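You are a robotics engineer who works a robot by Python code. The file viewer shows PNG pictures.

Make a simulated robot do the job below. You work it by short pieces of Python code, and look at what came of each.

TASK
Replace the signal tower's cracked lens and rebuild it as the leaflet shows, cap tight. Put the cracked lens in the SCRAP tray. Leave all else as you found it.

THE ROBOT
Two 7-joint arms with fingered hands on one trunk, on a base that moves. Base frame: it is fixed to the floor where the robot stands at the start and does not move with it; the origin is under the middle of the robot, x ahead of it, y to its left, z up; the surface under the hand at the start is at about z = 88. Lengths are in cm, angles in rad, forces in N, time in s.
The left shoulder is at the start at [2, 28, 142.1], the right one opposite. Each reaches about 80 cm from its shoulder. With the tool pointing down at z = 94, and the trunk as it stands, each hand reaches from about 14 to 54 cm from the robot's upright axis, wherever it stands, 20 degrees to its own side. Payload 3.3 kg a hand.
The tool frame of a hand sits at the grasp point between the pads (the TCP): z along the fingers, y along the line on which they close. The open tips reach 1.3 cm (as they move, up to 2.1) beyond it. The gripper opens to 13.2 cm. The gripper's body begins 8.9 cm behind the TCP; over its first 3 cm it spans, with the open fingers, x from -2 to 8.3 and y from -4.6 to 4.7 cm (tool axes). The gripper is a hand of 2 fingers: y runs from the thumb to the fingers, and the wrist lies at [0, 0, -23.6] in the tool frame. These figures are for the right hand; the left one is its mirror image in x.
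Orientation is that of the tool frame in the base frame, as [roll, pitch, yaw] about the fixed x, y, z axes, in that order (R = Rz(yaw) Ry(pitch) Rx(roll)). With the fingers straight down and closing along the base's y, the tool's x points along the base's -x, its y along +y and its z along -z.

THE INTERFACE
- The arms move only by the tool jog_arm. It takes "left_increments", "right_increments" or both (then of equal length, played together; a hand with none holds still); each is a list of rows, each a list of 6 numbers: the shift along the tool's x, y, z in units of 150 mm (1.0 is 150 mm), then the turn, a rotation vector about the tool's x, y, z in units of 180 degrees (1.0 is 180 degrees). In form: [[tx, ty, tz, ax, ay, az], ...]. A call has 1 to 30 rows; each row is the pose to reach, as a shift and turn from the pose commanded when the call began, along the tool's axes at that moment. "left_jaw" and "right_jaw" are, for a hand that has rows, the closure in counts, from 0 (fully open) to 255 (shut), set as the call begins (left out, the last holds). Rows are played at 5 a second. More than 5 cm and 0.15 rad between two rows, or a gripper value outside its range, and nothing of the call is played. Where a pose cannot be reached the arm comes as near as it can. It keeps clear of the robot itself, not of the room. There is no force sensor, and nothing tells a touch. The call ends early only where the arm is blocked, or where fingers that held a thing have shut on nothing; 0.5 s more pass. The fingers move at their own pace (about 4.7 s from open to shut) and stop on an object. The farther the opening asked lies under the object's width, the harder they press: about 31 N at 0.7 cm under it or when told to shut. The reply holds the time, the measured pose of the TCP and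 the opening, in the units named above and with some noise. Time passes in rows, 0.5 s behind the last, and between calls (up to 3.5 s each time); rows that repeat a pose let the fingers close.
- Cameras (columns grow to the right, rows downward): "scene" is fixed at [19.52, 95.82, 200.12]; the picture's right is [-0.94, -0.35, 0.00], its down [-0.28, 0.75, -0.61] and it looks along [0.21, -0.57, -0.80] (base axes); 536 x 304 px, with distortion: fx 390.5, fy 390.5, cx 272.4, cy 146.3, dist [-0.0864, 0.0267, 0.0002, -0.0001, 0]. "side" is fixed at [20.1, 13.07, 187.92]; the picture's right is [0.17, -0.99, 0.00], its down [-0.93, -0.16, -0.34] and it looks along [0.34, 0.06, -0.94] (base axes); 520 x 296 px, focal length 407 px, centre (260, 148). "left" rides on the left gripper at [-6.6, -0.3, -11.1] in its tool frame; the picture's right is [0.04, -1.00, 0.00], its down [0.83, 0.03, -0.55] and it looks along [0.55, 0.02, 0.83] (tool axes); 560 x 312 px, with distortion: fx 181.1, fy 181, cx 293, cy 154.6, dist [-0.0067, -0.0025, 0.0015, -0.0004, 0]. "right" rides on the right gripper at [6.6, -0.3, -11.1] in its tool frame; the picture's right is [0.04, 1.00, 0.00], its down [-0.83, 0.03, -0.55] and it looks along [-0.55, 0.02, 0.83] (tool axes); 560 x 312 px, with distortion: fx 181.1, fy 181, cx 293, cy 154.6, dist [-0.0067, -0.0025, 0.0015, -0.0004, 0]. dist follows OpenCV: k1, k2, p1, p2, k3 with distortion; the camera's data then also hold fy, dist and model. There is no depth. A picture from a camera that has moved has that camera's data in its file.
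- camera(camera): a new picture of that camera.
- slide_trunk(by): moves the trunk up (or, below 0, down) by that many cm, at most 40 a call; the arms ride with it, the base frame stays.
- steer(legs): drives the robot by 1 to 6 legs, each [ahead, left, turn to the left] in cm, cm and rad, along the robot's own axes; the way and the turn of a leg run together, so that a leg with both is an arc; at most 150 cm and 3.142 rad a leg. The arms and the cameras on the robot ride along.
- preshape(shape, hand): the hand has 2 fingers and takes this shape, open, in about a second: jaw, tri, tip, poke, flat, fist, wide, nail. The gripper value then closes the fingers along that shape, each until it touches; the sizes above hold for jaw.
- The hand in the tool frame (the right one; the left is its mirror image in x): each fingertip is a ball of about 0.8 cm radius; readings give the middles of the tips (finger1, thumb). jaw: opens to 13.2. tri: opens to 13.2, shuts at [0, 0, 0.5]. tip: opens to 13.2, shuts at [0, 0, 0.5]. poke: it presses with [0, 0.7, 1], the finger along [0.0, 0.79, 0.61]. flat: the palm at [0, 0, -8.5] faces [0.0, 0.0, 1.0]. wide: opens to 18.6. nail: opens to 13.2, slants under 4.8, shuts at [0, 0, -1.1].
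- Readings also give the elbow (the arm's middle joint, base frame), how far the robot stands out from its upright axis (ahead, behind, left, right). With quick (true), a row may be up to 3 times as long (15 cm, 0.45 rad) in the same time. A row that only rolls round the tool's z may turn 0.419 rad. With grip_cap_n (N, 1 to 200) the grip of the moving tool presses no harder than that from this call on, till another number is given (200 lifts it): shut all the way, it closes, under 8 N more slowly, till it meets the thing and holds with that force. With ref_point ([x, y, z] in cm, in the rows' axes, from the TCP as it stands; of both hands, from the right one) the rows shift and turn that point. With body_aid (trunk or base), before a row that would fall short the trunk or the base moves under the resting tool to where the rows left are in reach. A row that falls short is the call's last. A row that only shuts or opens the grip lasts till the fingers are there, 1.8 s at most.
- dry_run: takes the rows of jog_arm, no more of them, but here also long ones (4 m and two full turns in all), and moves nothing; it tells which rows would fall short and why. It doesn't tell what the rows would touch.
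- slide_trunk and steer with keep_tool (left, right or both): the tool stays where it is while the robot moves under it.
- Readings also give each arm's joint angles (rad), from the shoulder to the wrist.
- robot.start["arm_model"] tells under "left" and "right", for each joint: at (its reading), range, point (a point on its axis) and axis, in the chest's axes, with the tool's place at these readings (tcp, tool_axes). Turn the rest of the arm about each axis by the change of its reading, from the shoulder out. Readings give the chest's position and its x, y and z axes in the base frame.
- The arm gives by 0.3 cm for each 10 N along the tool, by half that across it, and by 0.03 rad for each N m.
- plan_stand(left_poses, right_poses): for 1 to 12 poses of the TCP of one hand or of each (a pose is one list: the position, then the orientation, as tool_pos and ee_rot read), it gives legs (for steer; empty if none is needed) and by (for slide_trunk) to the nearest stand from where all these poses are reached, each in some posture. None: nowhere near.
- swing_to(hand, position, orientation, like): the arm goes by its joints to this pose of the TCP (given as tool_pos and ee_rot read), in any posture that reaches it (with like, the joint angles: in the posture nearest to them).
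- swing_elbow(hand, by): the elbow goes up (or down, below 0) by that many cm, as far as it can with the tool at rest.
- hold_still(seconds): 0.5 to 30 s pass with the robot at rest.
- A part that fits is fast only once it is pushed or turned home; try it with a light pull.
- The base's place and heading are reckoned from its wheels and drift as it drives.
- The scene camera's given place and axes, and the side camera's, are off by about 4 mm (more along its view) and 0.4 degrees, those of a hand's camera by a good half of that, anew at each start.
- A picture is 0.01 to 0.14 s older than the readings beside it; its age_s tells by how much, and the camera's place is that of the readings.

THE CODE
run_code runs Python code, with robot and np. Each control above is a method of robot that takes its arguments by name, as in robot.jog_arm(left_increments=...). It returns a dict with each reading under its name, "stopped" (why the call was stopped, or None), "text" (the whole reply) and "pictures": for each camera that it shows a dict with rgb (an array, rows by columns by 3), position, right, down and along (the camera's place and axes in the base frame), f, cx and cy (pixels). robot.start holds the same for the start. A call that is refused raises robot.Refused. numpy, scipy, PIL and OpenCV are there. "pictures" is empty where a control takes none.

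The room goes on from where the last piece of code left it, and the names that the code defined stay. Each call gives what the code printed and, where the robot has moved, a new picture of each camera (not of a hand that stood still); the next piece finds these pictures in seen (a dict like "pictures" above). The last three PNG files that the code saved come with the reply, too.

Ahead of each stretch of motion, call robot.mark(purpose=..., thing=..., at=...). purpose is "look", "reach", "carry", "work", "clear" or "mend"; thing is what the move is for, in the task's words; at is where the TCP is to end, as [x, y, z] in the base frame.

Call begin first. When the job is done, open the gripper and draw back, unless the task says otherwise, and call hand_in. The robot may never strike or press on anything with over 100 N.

Request:
begin()

```text
The code runs in /workdir/runs/start0.
clock: 0.0
left_tool_pos: [33.91, 33.16, 129.39]
left_ee_rot: [-3.142, 0.0, -3.141]
left_width: 13.19
left_shape: jaw
left_fingertips: [[-0.01, 7.33, 0.53], [0.0, -7.52, 0.45]]
left_joint angles: [-0.417, 2.541, 0.6, 2.016, -1.065, 0.719, -1.995]
left_elbow: [14.33, 43.08, 164.08]
right_tool_pos: [34.66, -0.66, 132.63]
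right_ee_rot: [3.141, -0.002, 3.141]
right_width: 13.2
right_shape: jaw
right_fingertips: [[-0.02, 7.38, 0.53], [-0.01, -7.48, 0.48]]
right_joint angles: [2.321, -0.209, -1.787, 1.253, -1.463, 0.81, 1.426]
right_elbow: [22.84, -19.39, 160.68]
trunk travel left (down, up): [-70.2, 5.9]
robot x, y, heading: [0.09, -0.26, -0.002]
stands out: [43.0, 28.0, 50.7, 34.0]
chest position: [0.36, 0.26, 142.01]
chest axes: [[1.0, 0.0, -0.0037], [0.0, 1.0, -0.0017], [0.0037, 0.0017, 1.0]]
at 0 s; pictures: scene, right, left, side
```

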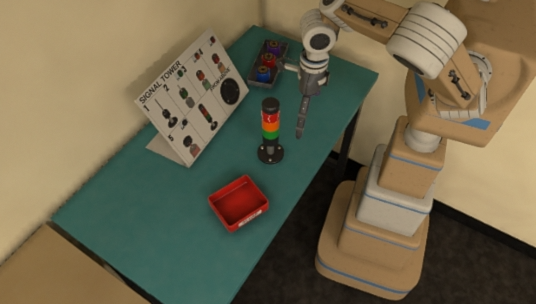

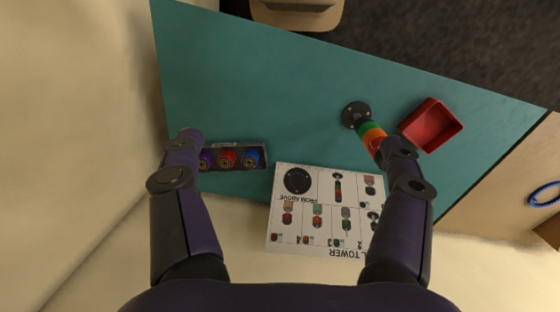

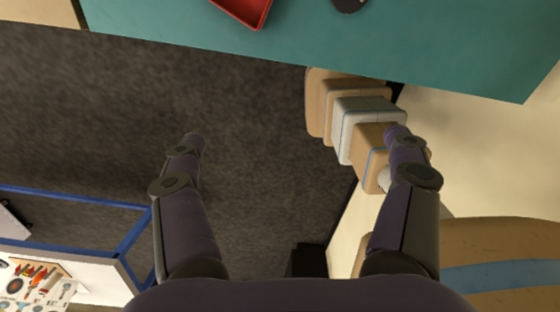

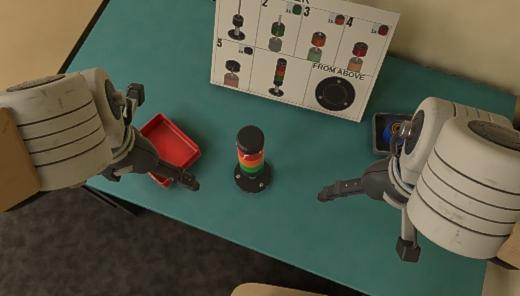

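```python
from PIL import Image
import cv2
P=robot.start['pictures']
print(robot.start.keys())
for k,v in P.items():
    print(k,{a:b for a,b in v.items() if a!='rgb'})
def crop(rgb,box,s,name,rot=0):
    im=Image.fromarray(rgb).crop(box); im=im.resize((im.width*s,im.height*s),Image.LANCZOS)
    if rot: im=im.rotate(rot,expand=True)
    im.save(name)
crop(P['side']['rgb'],(195,0,415,135),6,'a.png')
crop(P['scene']['rgb'],(125,20,305,180),6,'b.png')
crop(P['right']['rgb'],(180,90,420,270),5,'c.png',180)
print(robot.start['arm_model'])
```

```text
dict_keys(['stopped', 'text', 'clock', 'left_tool_pos', 'left_ee_rot', 'left_width', 'left_shape', 'left_fingertips', 'left_joint angles', 'left_elbow', 'right_tool_pos', 'right_ee_rot', 'right_width', 'right_shape', 'right_fingertips', 'right_joint angles', 'right_elbow', 'trunk travel left (down, up)', 'robot x, y, heading', 'stands out', 'chest position', 'chest axes', 'pictures', 'arm_model'])
scene {'position': array([ 19.52,  95.82, 200.12]), 'right': array([-0.9376, -0.3478,  0.    ]), 'down': array([-0.2765,  0.7454, -0.6066]), 'along': array([ 0.2109, -0.5687, -0.795 ]), 'f': 390.5, 'cx': 272.4, 'cy': 146.3, 'fy': 390.5, 'dist': array([-0.0864,  0.0267,  0.0002, -0.0001,  0.    ]), 'model': 'radial', 'age_s': 0.082}
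right {'position': array([ 28.06,  -1.12, 143.63]), 'right': array([-0.0419,  0.9992, -0.002 ]), 'down': array([0.8334, 0.036 , 0.5516]), 'along': array([ 0.5512,  0.0214, -0.8341]), 'f': 181.1, 'cx': 293.0, 'cy': 154.6, 'fy': 181.0, 'dist': array([-0.0067, -0.0025,  0.0015, -0.0004,  0.    ]), 'model': 'radial', 'age_s': 0.023}
left {'position': array([ 40.44,  32.81, 140.58]), 'right': array([-4.020e-02, -9.992e-01, -9.000e-04]), 'down': array([-0.8331,  0.0329,  0.5522]), 'along': array([-0.5518,  0.023 , -0.8336]), 'f': 181.1, 'cx': 293.0, 'cy': 154.6, 'fy': 181.0, 'dist': array([-0.0067, -0.0025,  0.0015, -0.0004,  0.    ]), 'model': 'radial', 'age_s': 0.046}
side {'position': array([ 20.1 ,  13.07, 187.92]), 'right': array([ 0.1678, -0.9858,  0.    ]), 'down': array([-0.926 , -0.1576, -0.3432]), 'along': array([ 0.3383,  0.0576, -0.9393]), 'f': 406.6, 'cx': 260.0, 'cy': 148.0, 'age_s': 0.117}
{'left': {'at': [-0.41801, 2.54155, 0.60074, 2.01638, -1.06378, 0.71925, -1.99456], 'range': [[-1.15192, 2.96706], [-0.40143, 2.56563], [-2.56563, 2.56563], [0.03491, 2.51327], [-1.46608, 1.46608], [-2.00713, 2.00713], [-3.00197, 3.00197]], 'point': [[1.55, 21.18, 0.13], [1.55, 27.78, 0.14], [4.46, 32.71, 6.75], [13.74, 42.87, 22.05], [28.61, 30.6, 16.74], [32.9, 32.53, 11.45], [32.94, 32.55, 5.95]], 'axis': [[0.0, -1.0, -0.0017], [0.9152, 0.0007, -0.403], [-0.3326, -0.5634, -0.7563], [0.3297, 0.6819, -0.653], [-0.681, -0.3073, -0.6647], [-0.4116, 0.9114, 0.0003], [-0.0071, -0.0035, 1.0]], 'slides': [False, False, False, False, False, False, False], 'tcp': [33.07, 32.62, -12.18], 'tool_axes': [[-1.0, -0.0004, -0.0071], [-0.0004, 1.0, 0.0035], [0.0071, 0.0035, -1.0]]}, 'right': {'at': [2.32042, -0.21014, -1.78739, 1.25402, -1.46206, 0.80931, 1.42663], 'range': [[-1.15192, 2.96706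], [-0.40143, 2.56563], [-2.56563, 2.56563], [0.03491, 2.51327], [-1.46608, 1.46608], [-2.00713, 2.00713], [-3.00197, 3.00197]], 'point': [[1.55, -21.65, 0.06], [1.55, -28.26, 0.05], [7.78, -26.45, 5.89], [22.33, -19.51, 18.7], [28.62, -0.54, 19.34], [33.72, -1.26, 14.49], [33.75, -1.25, 8.99]], 'axis': [[0.0, -1.0, -0.0017], [0.6837, 0.0012, -0.7297], [0.7137, 0.2075, 0.669], [-0.7005, 0.209, 0.6824], [0.6787, -0.1006, 0.7275], [0.1434, 0.9897, 0.0031], [0.0058, 0.0023, -1.0]], 'slides': [False, False, False, False, False, False, False], 'tcp': [33.86, -1.21, -9.15], 'tool_axes': [[-1.0, -0.0002, -0.0058], [-0.0002, 1.0, 0.0023], [0.0058, 0.0023, -1.0]]}}
at 0 s; pictures: a.png, b.png, c.png
```

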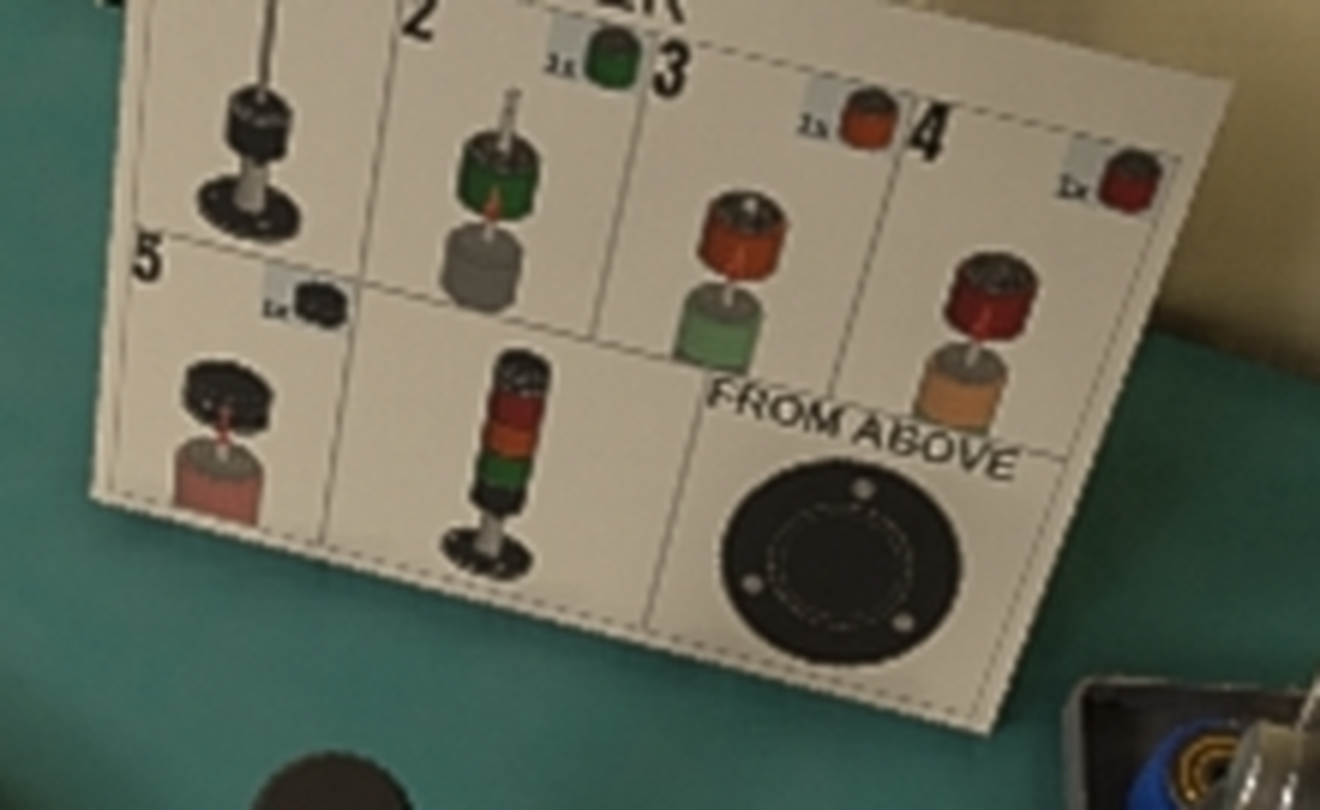

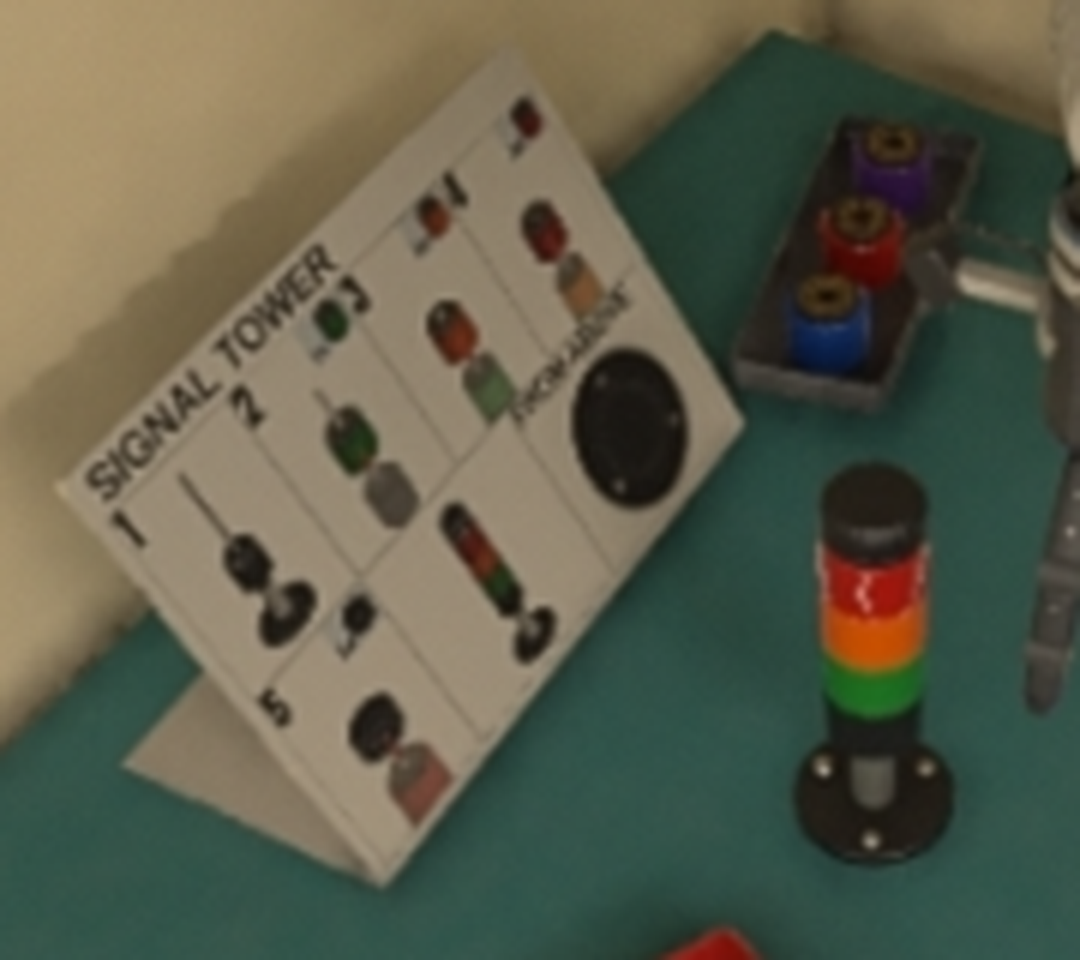

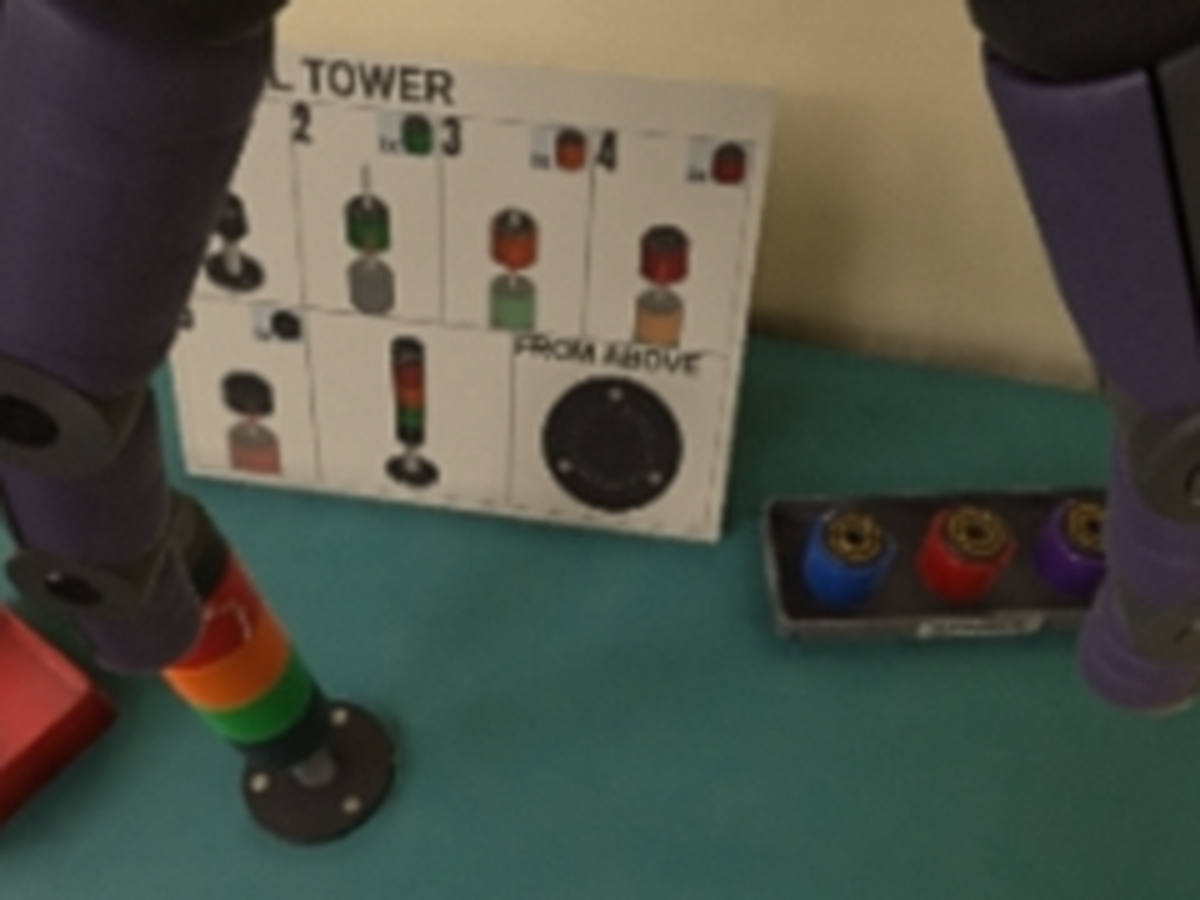

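```python
def avgcam(c,n=6):
    ims=[]
    for i in range(n):
        r=robot.camera(camera=c); p=r['pictures'][c]; ims.append(p['rgb'].astype(float))
    p=dict(p); p['rgb']=np.clip(np.mean(ims,0)+.5,0,255).astype(np.uint8); 
    global last; last=r
    return p
S={c:avgcam(c) for c in ['scene','side','right','left']}
print(last['text'])
def gcrop(rgb,box,s,name,step=10,gamma=0.8):
    from PIL import ImageDraw
    a=(255*(rgb/255.)**gamma).astype(np.uint8)
    im=Image.fromarray(a).crop(box); im=im.resize((im.width*s,im.height*s),Image.BICUBIC)
    d=ImageDraw.Draw(im)
    for x in range(-(-box[0]//step)*step,box[2],step):
        X=(x-box[0]+.5)*s; d.line([X,0,X,8],fill=(255,255,0)); d.text((X+2,8),str(x),fill=(255,255,0))
        for y in range(-(-box[1]//step)*step,box[3],step):
            Y=(y-box[1]+.5)*s; d.point([X,Y],fill=(255,255,255))
    for y in range(-(-box[1]//step)*step,box[3],step):
        Y=(y-box[1]+.5)*s; d.line([0,Y,8,Y],fill=(255,255,0)); d.text((10,Y-5),str(y),fill=(255,255,0))
    if name: im.save(name)
    return im
gcrop(S['scene']['rgb'],(235,88,305,172),12,'a.png')
gcrop(S['side']['rgb'],(215,115,290,200),12,'b.png')
gcrop(S['scene']['rgb'],(195,165,285,240),12,'c.png')
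```

```text
taken
at 0 s; pictures: a.png, b.png, c.png
```

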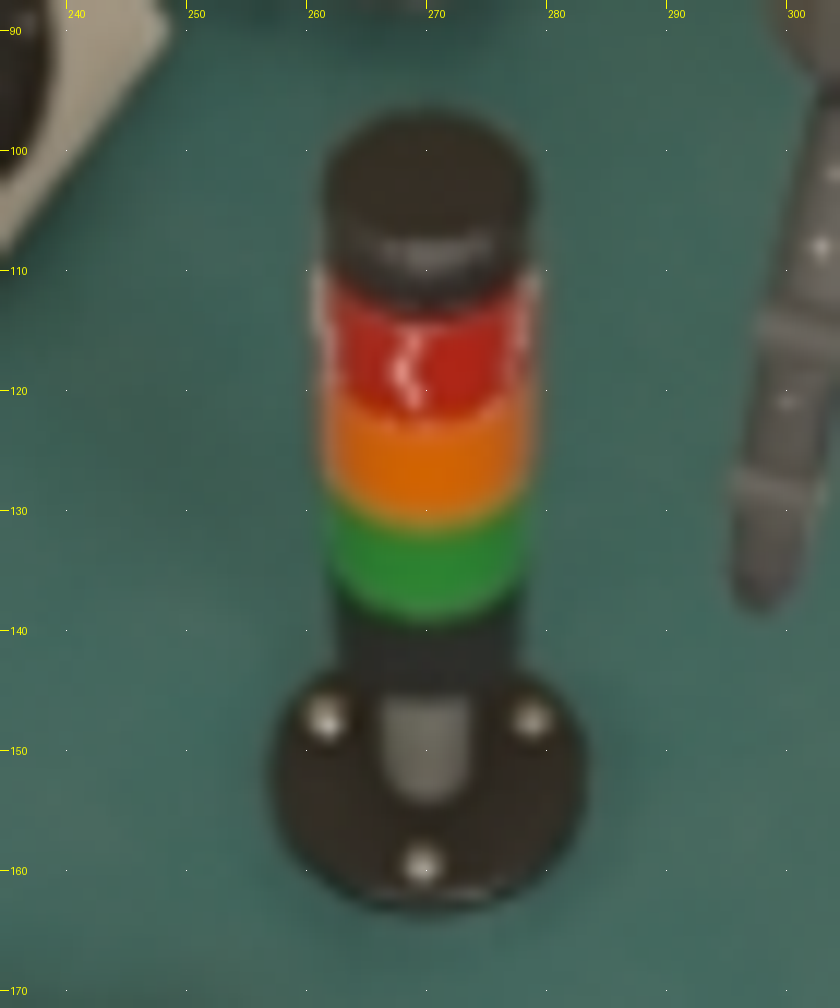

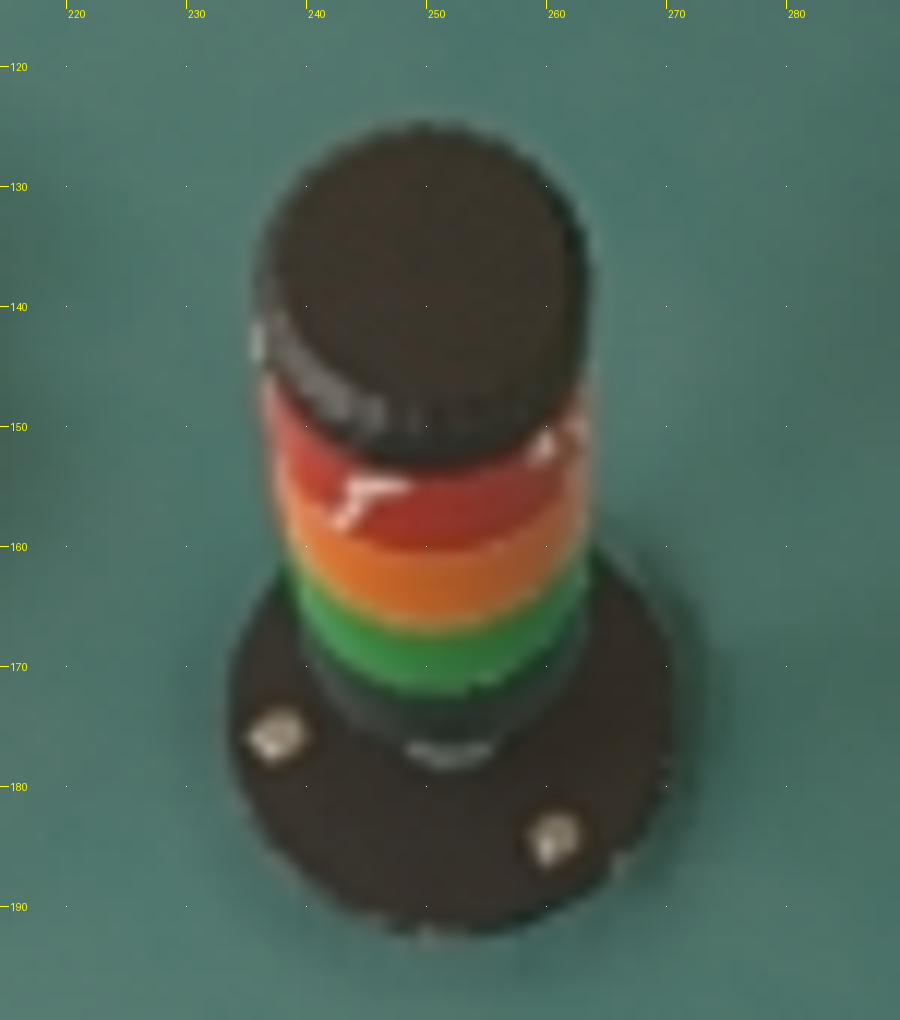

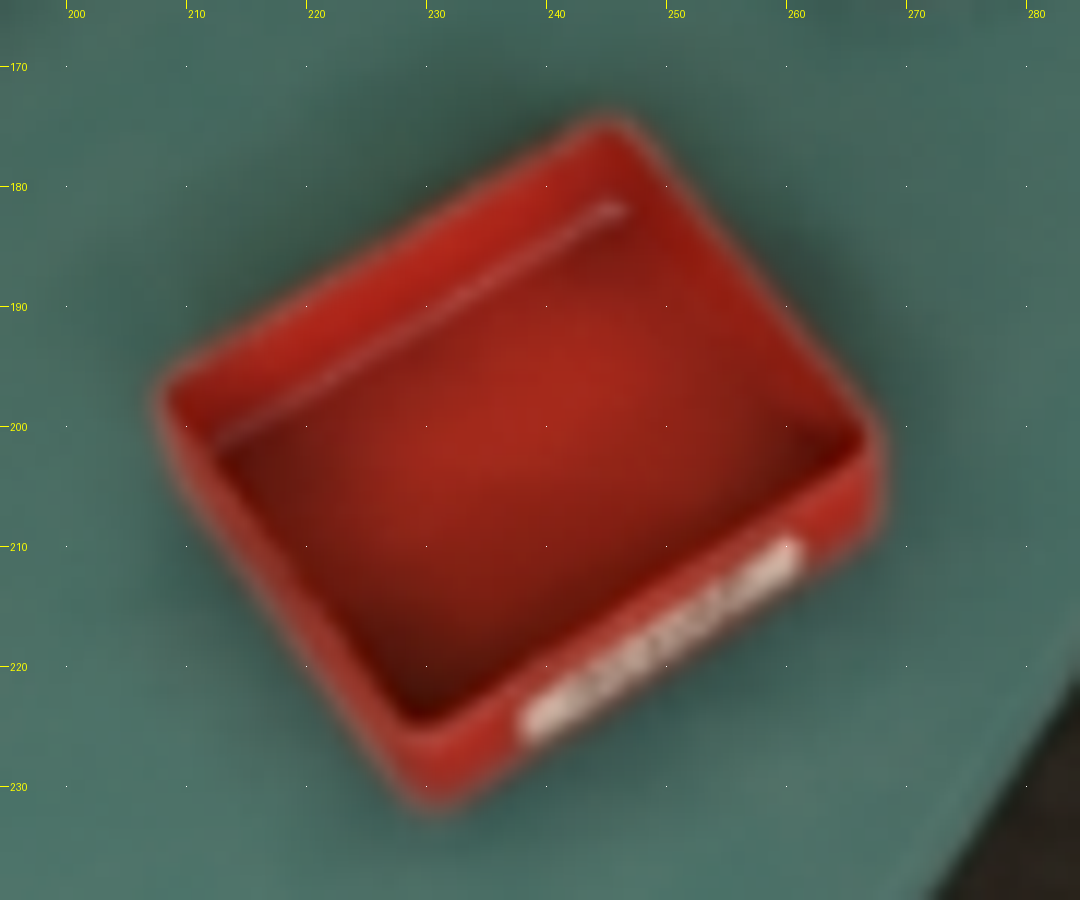

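```python
gcrop(S['right']['rgb'],(330,85,470,180),9,'a.png')
gcrop(S['right']['rgb'],(190,130,280,185),14,'b.png')
gcrop(S['scene']['rgb'],(240,30,300,95),14,'c.png')
```

```text
at 0 s; pictures: a.png, b.png, c.png
```

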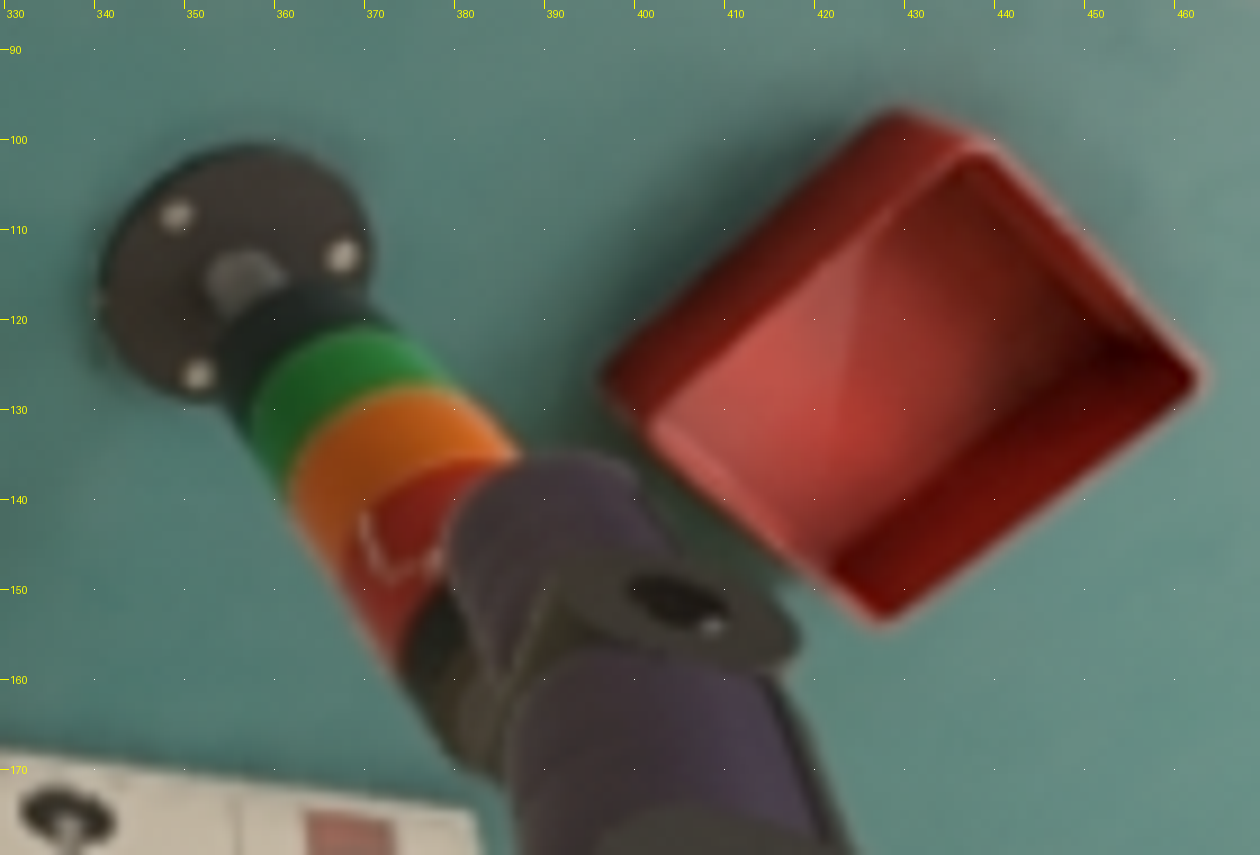

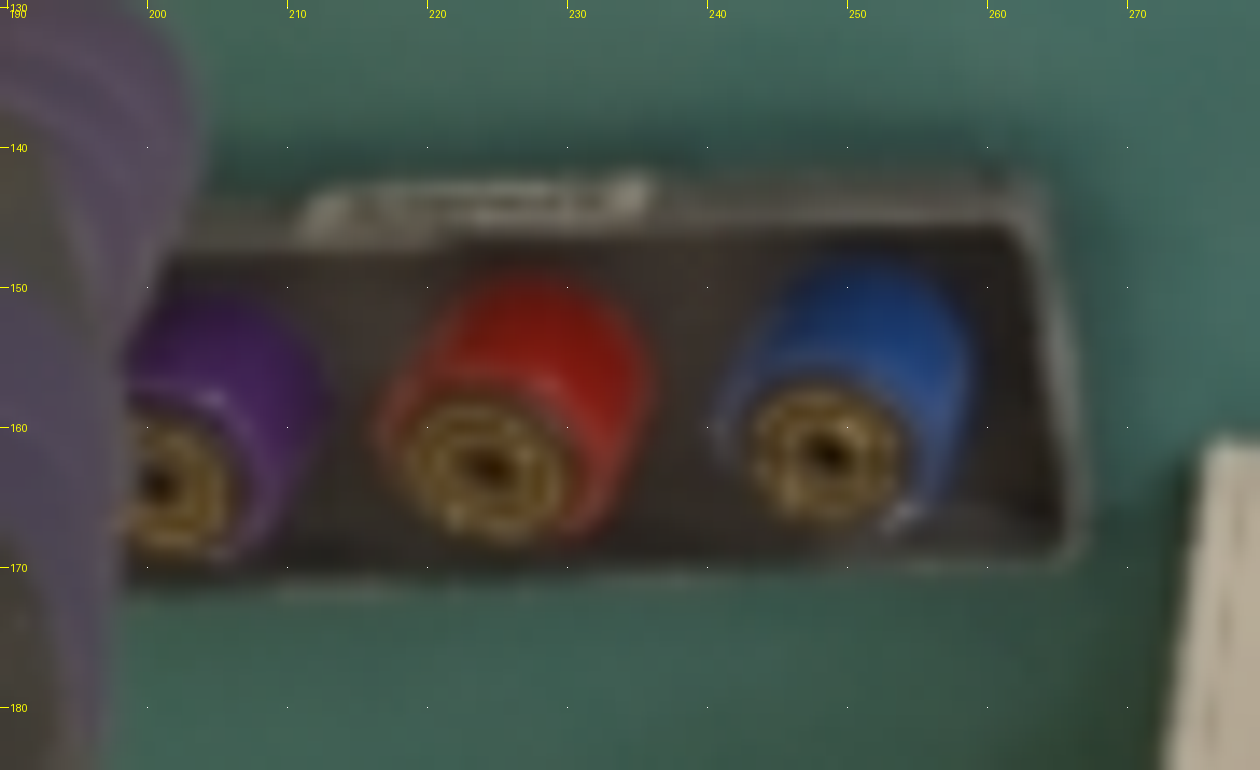

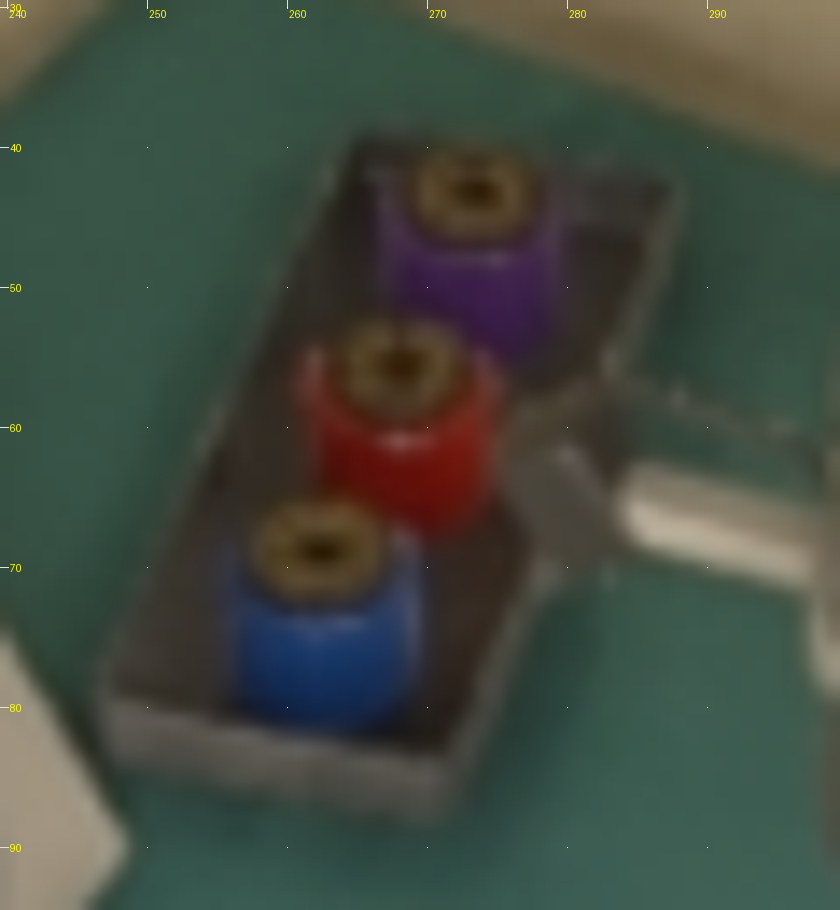

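```python
from scipy.spatial.transform import Rotation as Rot
from scipy.optimize import least_squares
def KD(c):
    K=np.array([[c['f'],0,c['cx']],[0,c.get('fy',c['f']),c['cy']],[0,0,1.]]); return K,np.array(c.get('dist',np.zeros(5)),float)
def camR(c):
    M=np.array([c['right'],c['down'],c['along']]); u,s,vt=np.linalg.svd(M); return u@vt
def ray(c,uv):
    K,D=KD(c); n=cv2.undistortPoints(np.array([[uv]],float),K,D)[0,0]
    d=camR(c).T@np.array([n[0],n[1],1]); return np.array(c['position'],float),d/np.linalg.norm(d)
def proj(c,X):
    X=np.atleast_2d(np.array(X,float)); K,D=KD(c); Y=(X-c['position'])@camR(c).T
    return cv2.projectPoints(Y,np.zeros(3),np.zeros(3),K,D)[0][:,0]
def onz(c,uv,z):
    o,d=ray(c,uv); return o+d*(z-o[2])/d[2]
def tri(*obs):
    A=np.zeros((3,3));b=np.zeros(3);rs=[ray(c,uv) for c,uv in obs]
    for o,d in rs:
        M=np.eye(3)-np.outer(d,d);A+=M;b+=M@o
    X=np.linalg.solve(A,b)
    return X.round(2),[round(float(np.linalg.norm(np.cross(X-o,d))),2) for o,d in rs]
sc,sd,rc,lc=S['scene'],S['side'],S['right'],S['left']
print('screw A',tri((sc,(269.7,159.5)),(sd,(237.5,175.6)),(rc,(367.5,112.9))))
print('screw B',tri((sc,(278.8,147.4)),(sd,(260.7,184.2)),(rc,(349.1,108.4))))
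print('screw C',tri((sc,(261.6,147.2)),(rc,(351.6,126.1))))
print('cap top',tri((sc,(270.1,102)),(sd,(249.8,136.2))))
print('red',tri((sc,(268.1,55.6)),(rc,(224.5,163))))
print('blue',tri((sc,(262.3,68.8)),(rc,(248.6,162))))
print('purple',tri((sc,(273.4,43.1)),(rc,(200.7,164.2))))
print('scrap corners',tri((sc,(245.3,174.3)),(rc,(401.5,132))),tri((sc,(267.8,200.5)),(rc,(438,100))),tri((sc,(229.5,226)),(rc,(463.5,126.5))),tri((sc,(207.7,197.3)),(rc,(427.5,154.3))))
print('spare tray',tri((sc,(247,79.5)),(rc,(266.3,169.5))),tri((sc,(271.5,84)),(rc,(262.5,144.8))))
print('leaflet',tri((sc,(248.5,90)),(rc,(275.7,161)),(sd,(359.7,122.3))),tri((sc,(188.8,167.6)),(rc,(382,174.7)),(sd,(209.8,82.3))),tri((sc,(210,26.5)),(sd,(400,13))))
gcrop(sd['rgb'],(120,95,215,200),9,'a.png')
gcrop(sd['rgb'],(360,100,430,165),12,'b.png')
gcrop(lc['rgb'],(190,0,390,60),6,'c.png')
```

```text
screw A (array([47.31, 22.97, 89.93]), [0.36, 0.45, 0.37])
screw B (array([46.12, 16.92, 89.96]), [0.35, 0.41, 0.33])
screw C (array([52.01, 18.71, 89.82]), [0.23, 0.23])
cap top (array([ 48.36,  19.85, 115.39]), [0.08, 0.08])
red (array([ 65.19, -22.84,  94.77]), [0.43, 0.43])
blue (array([ 64.61, -14.76,  94.49]), [0.4, 0.4])
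purple (array([ 65.79, -30.82,  95.14]), [0.47, 0.47])
scrap corners (array([51.85, 33.33, 93.24]), [0.31, 0.31]) (array([41.53, 39.87, 93.31]), [0.28, 0.28]) (array([49.21, 51.91, 93.01]), [0.32, 0.32]) (array([59.7 , 45.33, 93.04]), [0.29, 0.29])
spare tray (array([69.19, -9.23, 92.19]), [0.24, 0.24]) (array([ 58.93, -10.07,  92.29]), [0.33, 0.33])
leaflet (array([67.03, -5.81, 89.94]), [0.51, 0.37, 0.3]) (array([72.24, 35.54, 89.34]), [0.44, 0.42, 0.36]) (array([ 81.34,  -6.9 , 116.21]), [0.09, 0.09])
at 0 s; pictures: a.png, b.png, c.png
```

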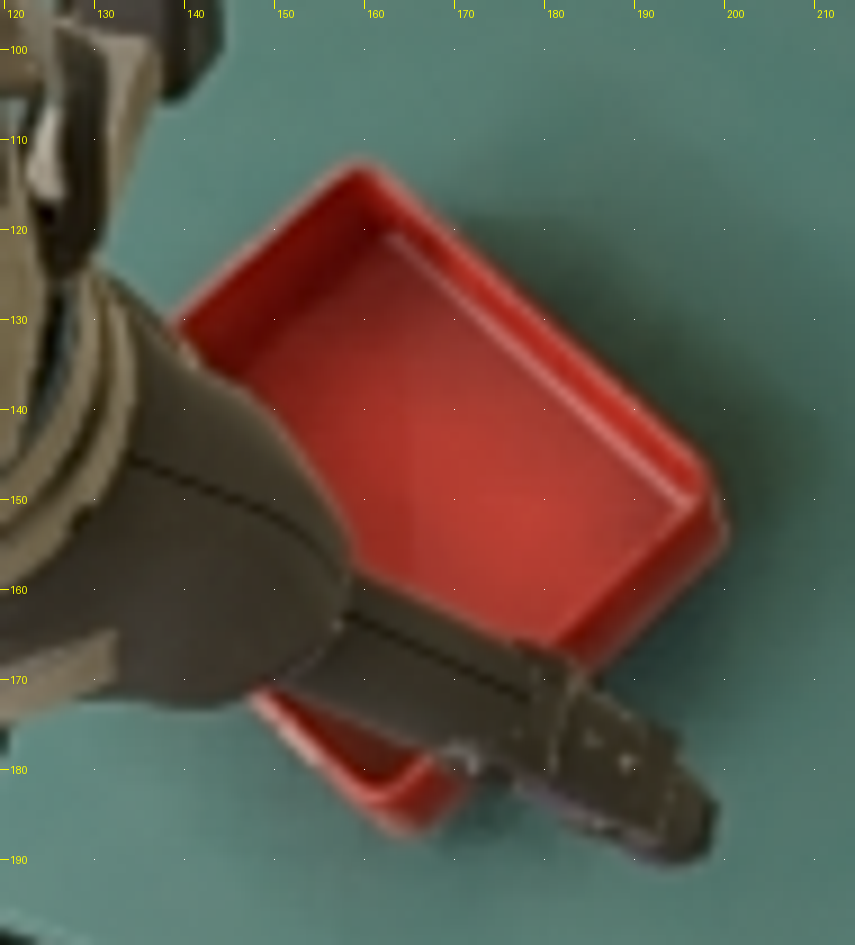

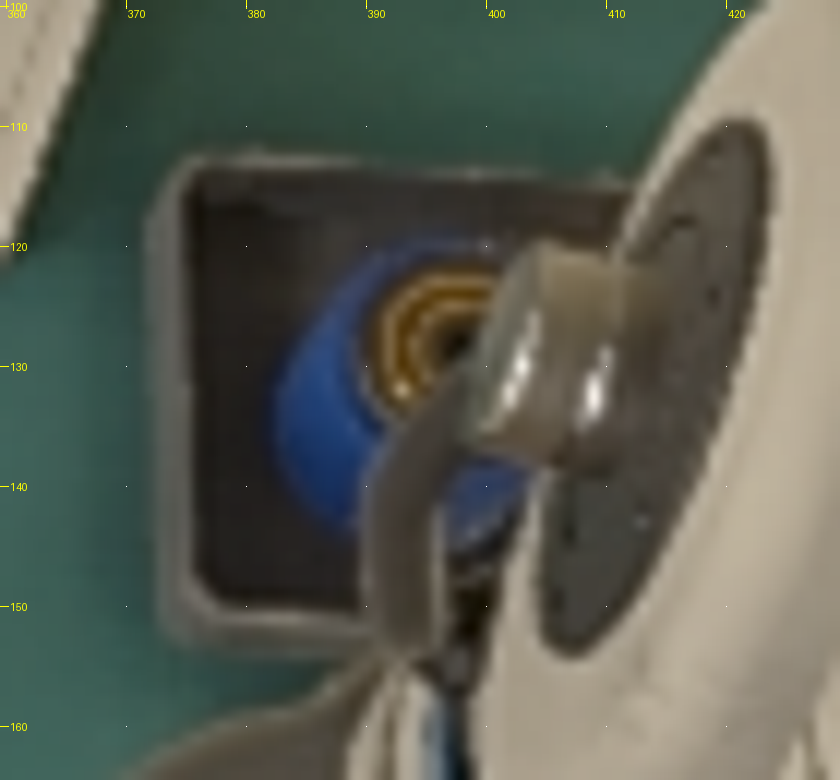

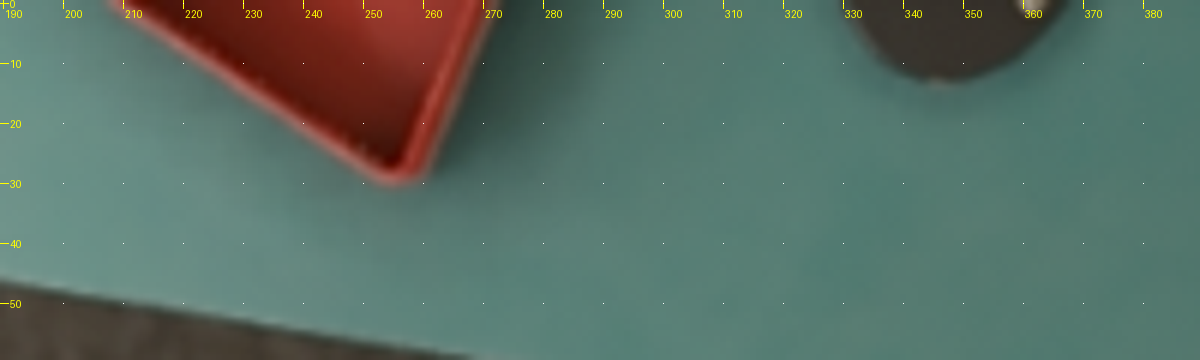

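```python
for nm,c,pts in [('scene',sc,[(378,73),(272,239),(229,303),(254,25),(50,218),(160,303)]),('left',lc,[(90,31),(523,104),(559,58)]),('right',rc,[(548,110),(170,0),(150,0)]),('side',sd,[(90,184),(350,295)])]:
    print(nm,[onz(c,p,88.6).round(1).tolist() for p in pts])
# tower levels from scene front edge
T=np.array([48.4,19.7]); 
for c,u,vs in [(sc,270,[114,122.7,131.3,139.2,145.5]),(sd,250.6,[153.8,160.3,166.8,172.3,176.3])]:
    out=[]
    for v in vs:
        o,d=ray(c,(u,v)); dist=np.linalg.norm(T-o[:2])-2.55; out.append(round(o[2]+d[2]*dist/np.linalg.norm(d[:2]),2))
    print(out)
print('dia',17.6/390.5*np.linalg.norm(np.array([48.4,19.7,114])-sc['position']),28/406.6*np.linalg.norm(np.array([48.4,19.7,114])-sd['position']))
gcrop(sc['rgb'],(280,0,536,304),4,'a.png',step=20)
gcrop(lc['rgb'],(280,40,560,312),4,'b.png',step=20)
gcrop(rc['rgb'],(0,0,560,312),2,'c.png',step=40)
import inspect
print([m for m in dir(robot) if not m.startswith('_')])
```

```text
scene [[20.7, -36.2, 88.6], [36.8, 49.5, 88.6], [41.4, 71.6, 88.6], [82.6, -49.0, 88.6], [106.4, 68.4, 88.6], [59.4, 78.6, 88.6]]
left [[43.8, 81.6, 88.6], [21.4, -34.3, 88.6], [33.7, -36.4, 88.6]]
right [[43.6, 81.0, 88.6], [22.0, -30.4, 88.6], [22.2, -35.1, 88.6]]
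side [[39.2, 59.8, 88.6], [23.9, -7.3, 88.6]]
[np.float64(112.76), np.float64(108.77), np.float64(104.6), np.float64(100.57), np.float64(97.2)]
[np.float64(112.19), np.float64(108.13), np.float64(103.68), np.float64(99.54), np.float64(96.3)]
dia 5.341361016262652 5.46979913862075
['Refused', 'start']
at 0 s; pictures: a.png, b.png, c.png
```

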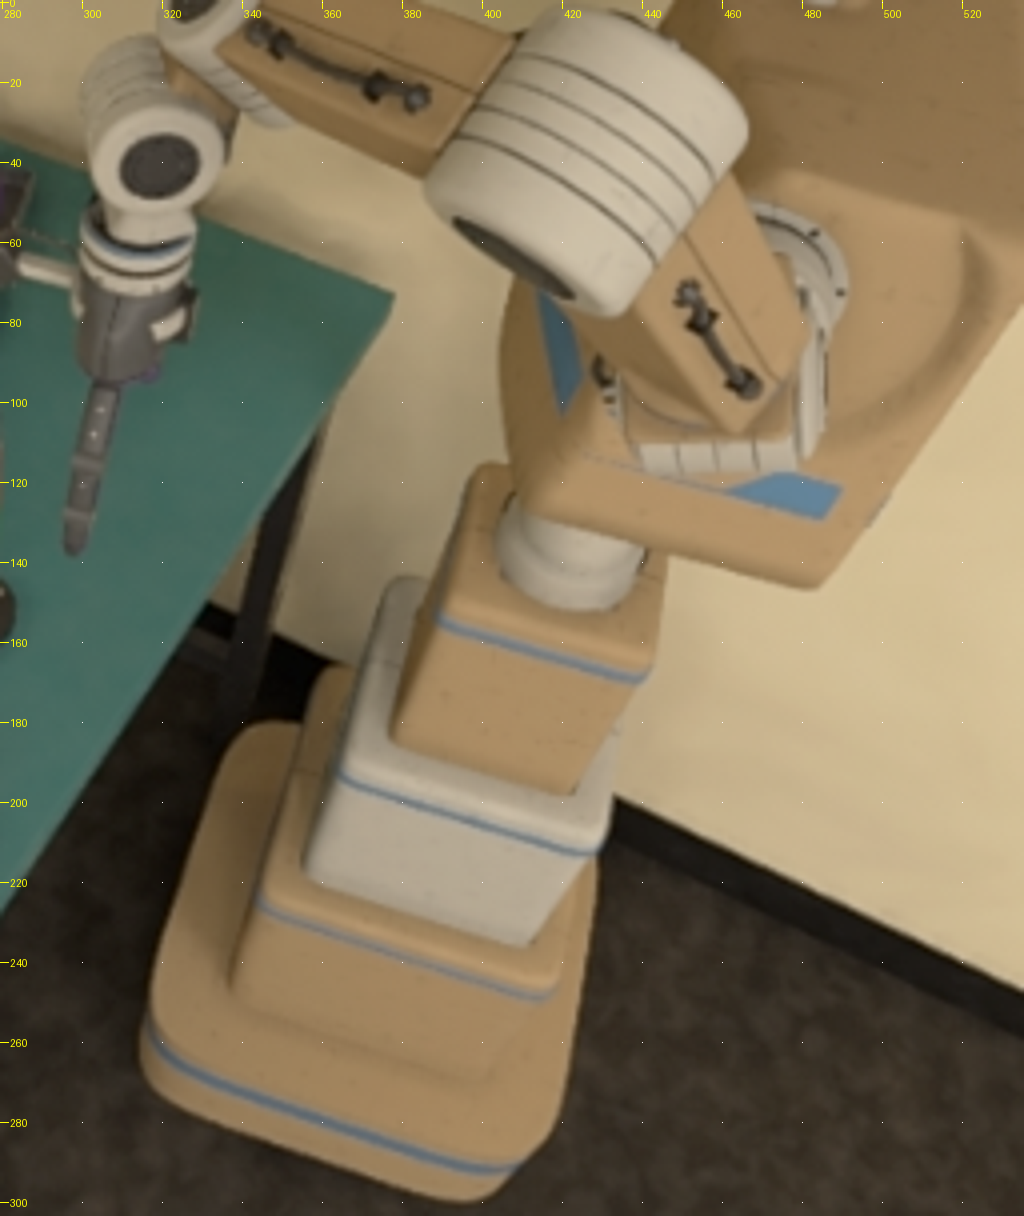

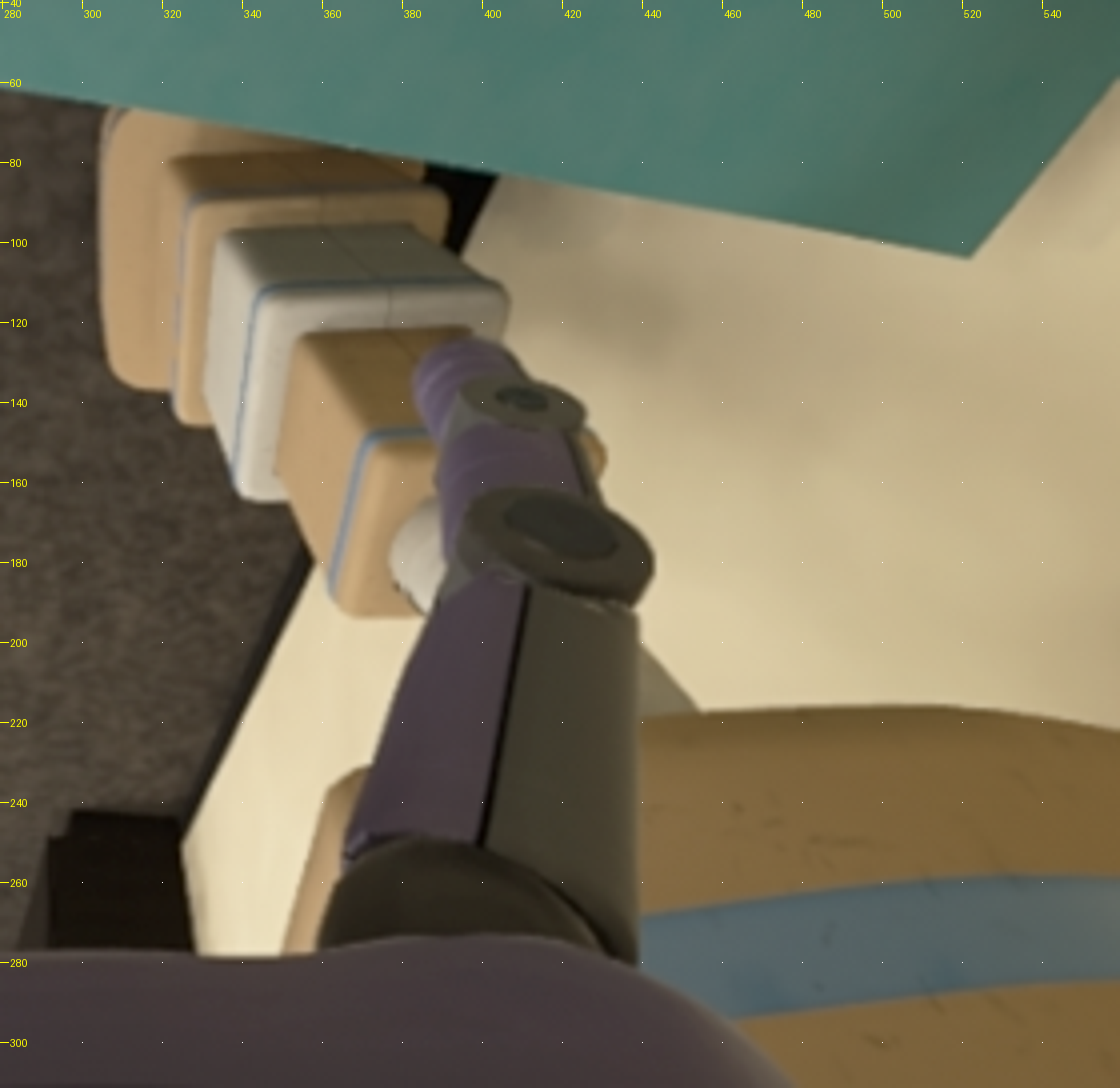

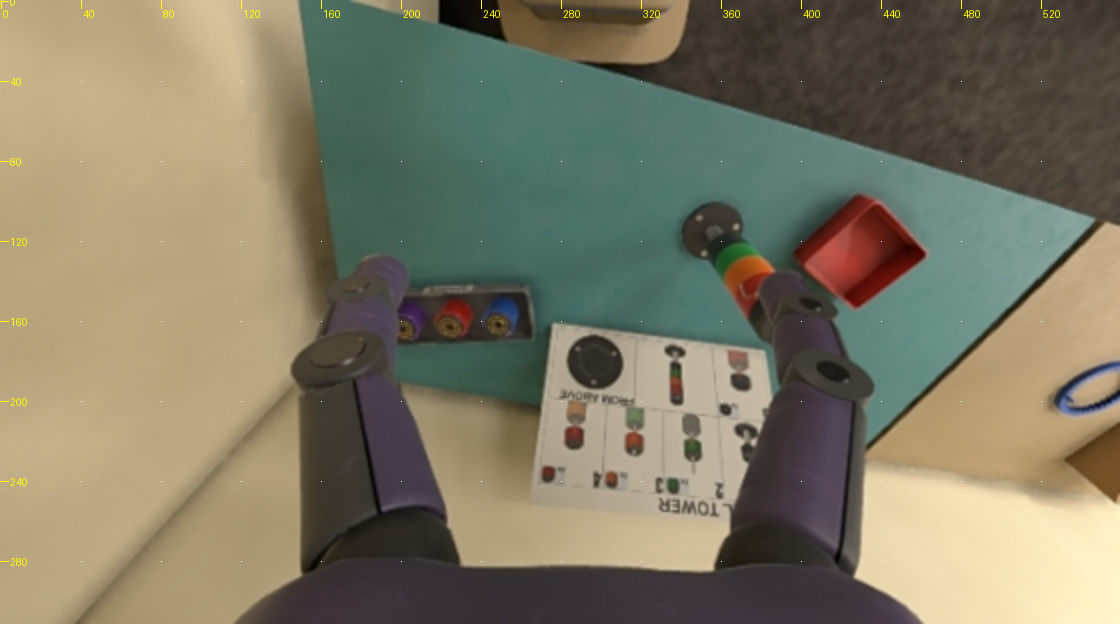

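```python
print('wall foot',[onz(sc,p,0).round(1) for p in [(436,210),(535,257)]])
print('column', tri((sc,(388,151)),(lc,(370,151))), tri((sc,(363.5,192)),(lc,(343,113))))
AM=robot.start['arm_model']
def fk(h,q,allp=False):
    m=AM[h]; R=np.eye(3); t=np.zeros(3); pts=[]
    for i in range(7):
        p=np.array(m['point'][i]); a=np.array(m['axis'][i]); a=a/np.linalg.norm(a)
        pts.append(R@p+t)
        th=q[i]-m['at'][i]; K=np.array([[0,-a[2],a[1]],[a[2],0,-a[0]],[-a[1],a[0],0]]); Ri=np.eye(3)+np.sin(th)*K+(1-np.cos(th))*K@K
        t=t+R@(p-Ri@p); R=R@Ri
    X=R@np.array(m['tcp'])+t; A=R@np.array(m['tool_axes']).T
    return (X,A,np.array(pts)) if allp else (X,A)
def Rz(a): return Rot.from_euler('z',a).as_matrix()
R0=np.diag([-1.,1,-1])
def down(yaw,tilt=0): return Rz(yaw)@Rot.from_euler('y',-tilt).as_matrix()@R0
def ik(h,X,A,stand,q0,marg=0.05,free7=False):
    x,y,th,z=stand; C=Rz(th); Xc=C.T@(np.array(X)-np.array([x,y,z])); Ac=C.T@A
    rg=np.array(AM[h]['range']); lo=rg[:,0]+marg; hi=rg[:,1]-marg
    if free7: lo[6]=-20;hi[6]=20
    q0=np.clip(q0,lo+1e-4,hi-1e-4)
    def f(q):
        p,a=fk(h,q); return np.r_[p-Xc,30*Rot.from_matrix(a@Ac.T).as_rotvec(),0.15*(q-q0)]
    s=least_squares(f,q0,bounds=(lo,hi),max_nfev=60)
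    return s.x,np.linalg.norm(s.fun[:6])
qL=np.array(AM['left']['at']);qR=np.array(AM['right']['at'])
U=np.array([0.982,-0.187]);V=np.array([0.187,0.982])
for u0,v0,thd,z in [(7,26,15,122),(7,28,15,122),(7,26,20,122),(7,26,10,122),(7,28,20,120),(7,25,15,125)]:
    b=u0*U+v0*V; st=(b[0],b[1],np.radians(thd-10.8),z); C=Rz(st[2])
    sl=np.array([b[0],b[1],z])+C@np.array([1.55,27.8,0]); sr=np.array([b[0],b[1],z])+C@np.array([1.55,-28.3,0])
    W=np.array([0,0,23.6])
    print(np.round(st,2),'Lcap',np.linalg.norm([48.4,19.7,119]+W-sl).round(1),'Rtower',np.linalg.norm([48.4,19.7,119]+W-sr).round(1),'Rscrap',np.linalg.norm([50,41.5,92.5]+W-sr).round(1),'Rspare',np.linalg.norm([65.2,-22.8,93]+W-sr).round(1))
def pose(X,A): return list(map(float,X))+Rot.from_matrix(A).as_euler('xyz').tolist()
print(robot.plan_stand(left_poses=[pose([48.4,19.7,115],down(0)),pose([48.4,19.7,120],down(0))],right_poses=[pose([48.4,19.7,111],down(0.7)),pose([50.3,42,92.5],down(0.9)),pose([65.2,-22.8,93],down(0.7))])['text'])
```

```text
wall foot [array([-32.9, -36.7,   0. ]), array([-89. , -25.9,  -0. ])]
column (array([10.57, 10.67, 95.91]), [0.86, 0.86]) (array([13.9 , 14.04, 73.26]), [0.68, 0.68])
[1.174e+01 2.422e+01 7.000e-02 1.220e+02] Lcap 53.4 Rtower 45.5 Rscrap 57.4 Rspare 53.6
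[1.211e+01 2.619e+01 7.000e-02 1.220e+02] Lcap 54.4 Rtower 44.3 Rscrap 55.6 Rspare 54.0
[ 11.74  24.22   0.16 122.  ] Lcap 55.0 Rtower 43.6 Rscrap 55.6 Rspare 51.5
[ 1.174e+01  2.422e+01 -1.000e-02  1.220e+02] Lcap 51.7 Rtower 47.5 Rscrap 59.1 Rspare 55.8
[ 12.11  26.19   0.16 120.  ] Lcap 56.7 Rtower 43.3 Rscrap 53.6 Rspare 51.7
[1.155e+01 2.324e+01 7.000e-02 1.250e+02] Lcap 51.9 Rtower 44.9 Rscrap 58.7 Rspare 53.8
legs: None
by: None
at 0 s; pictures: scene, side
```

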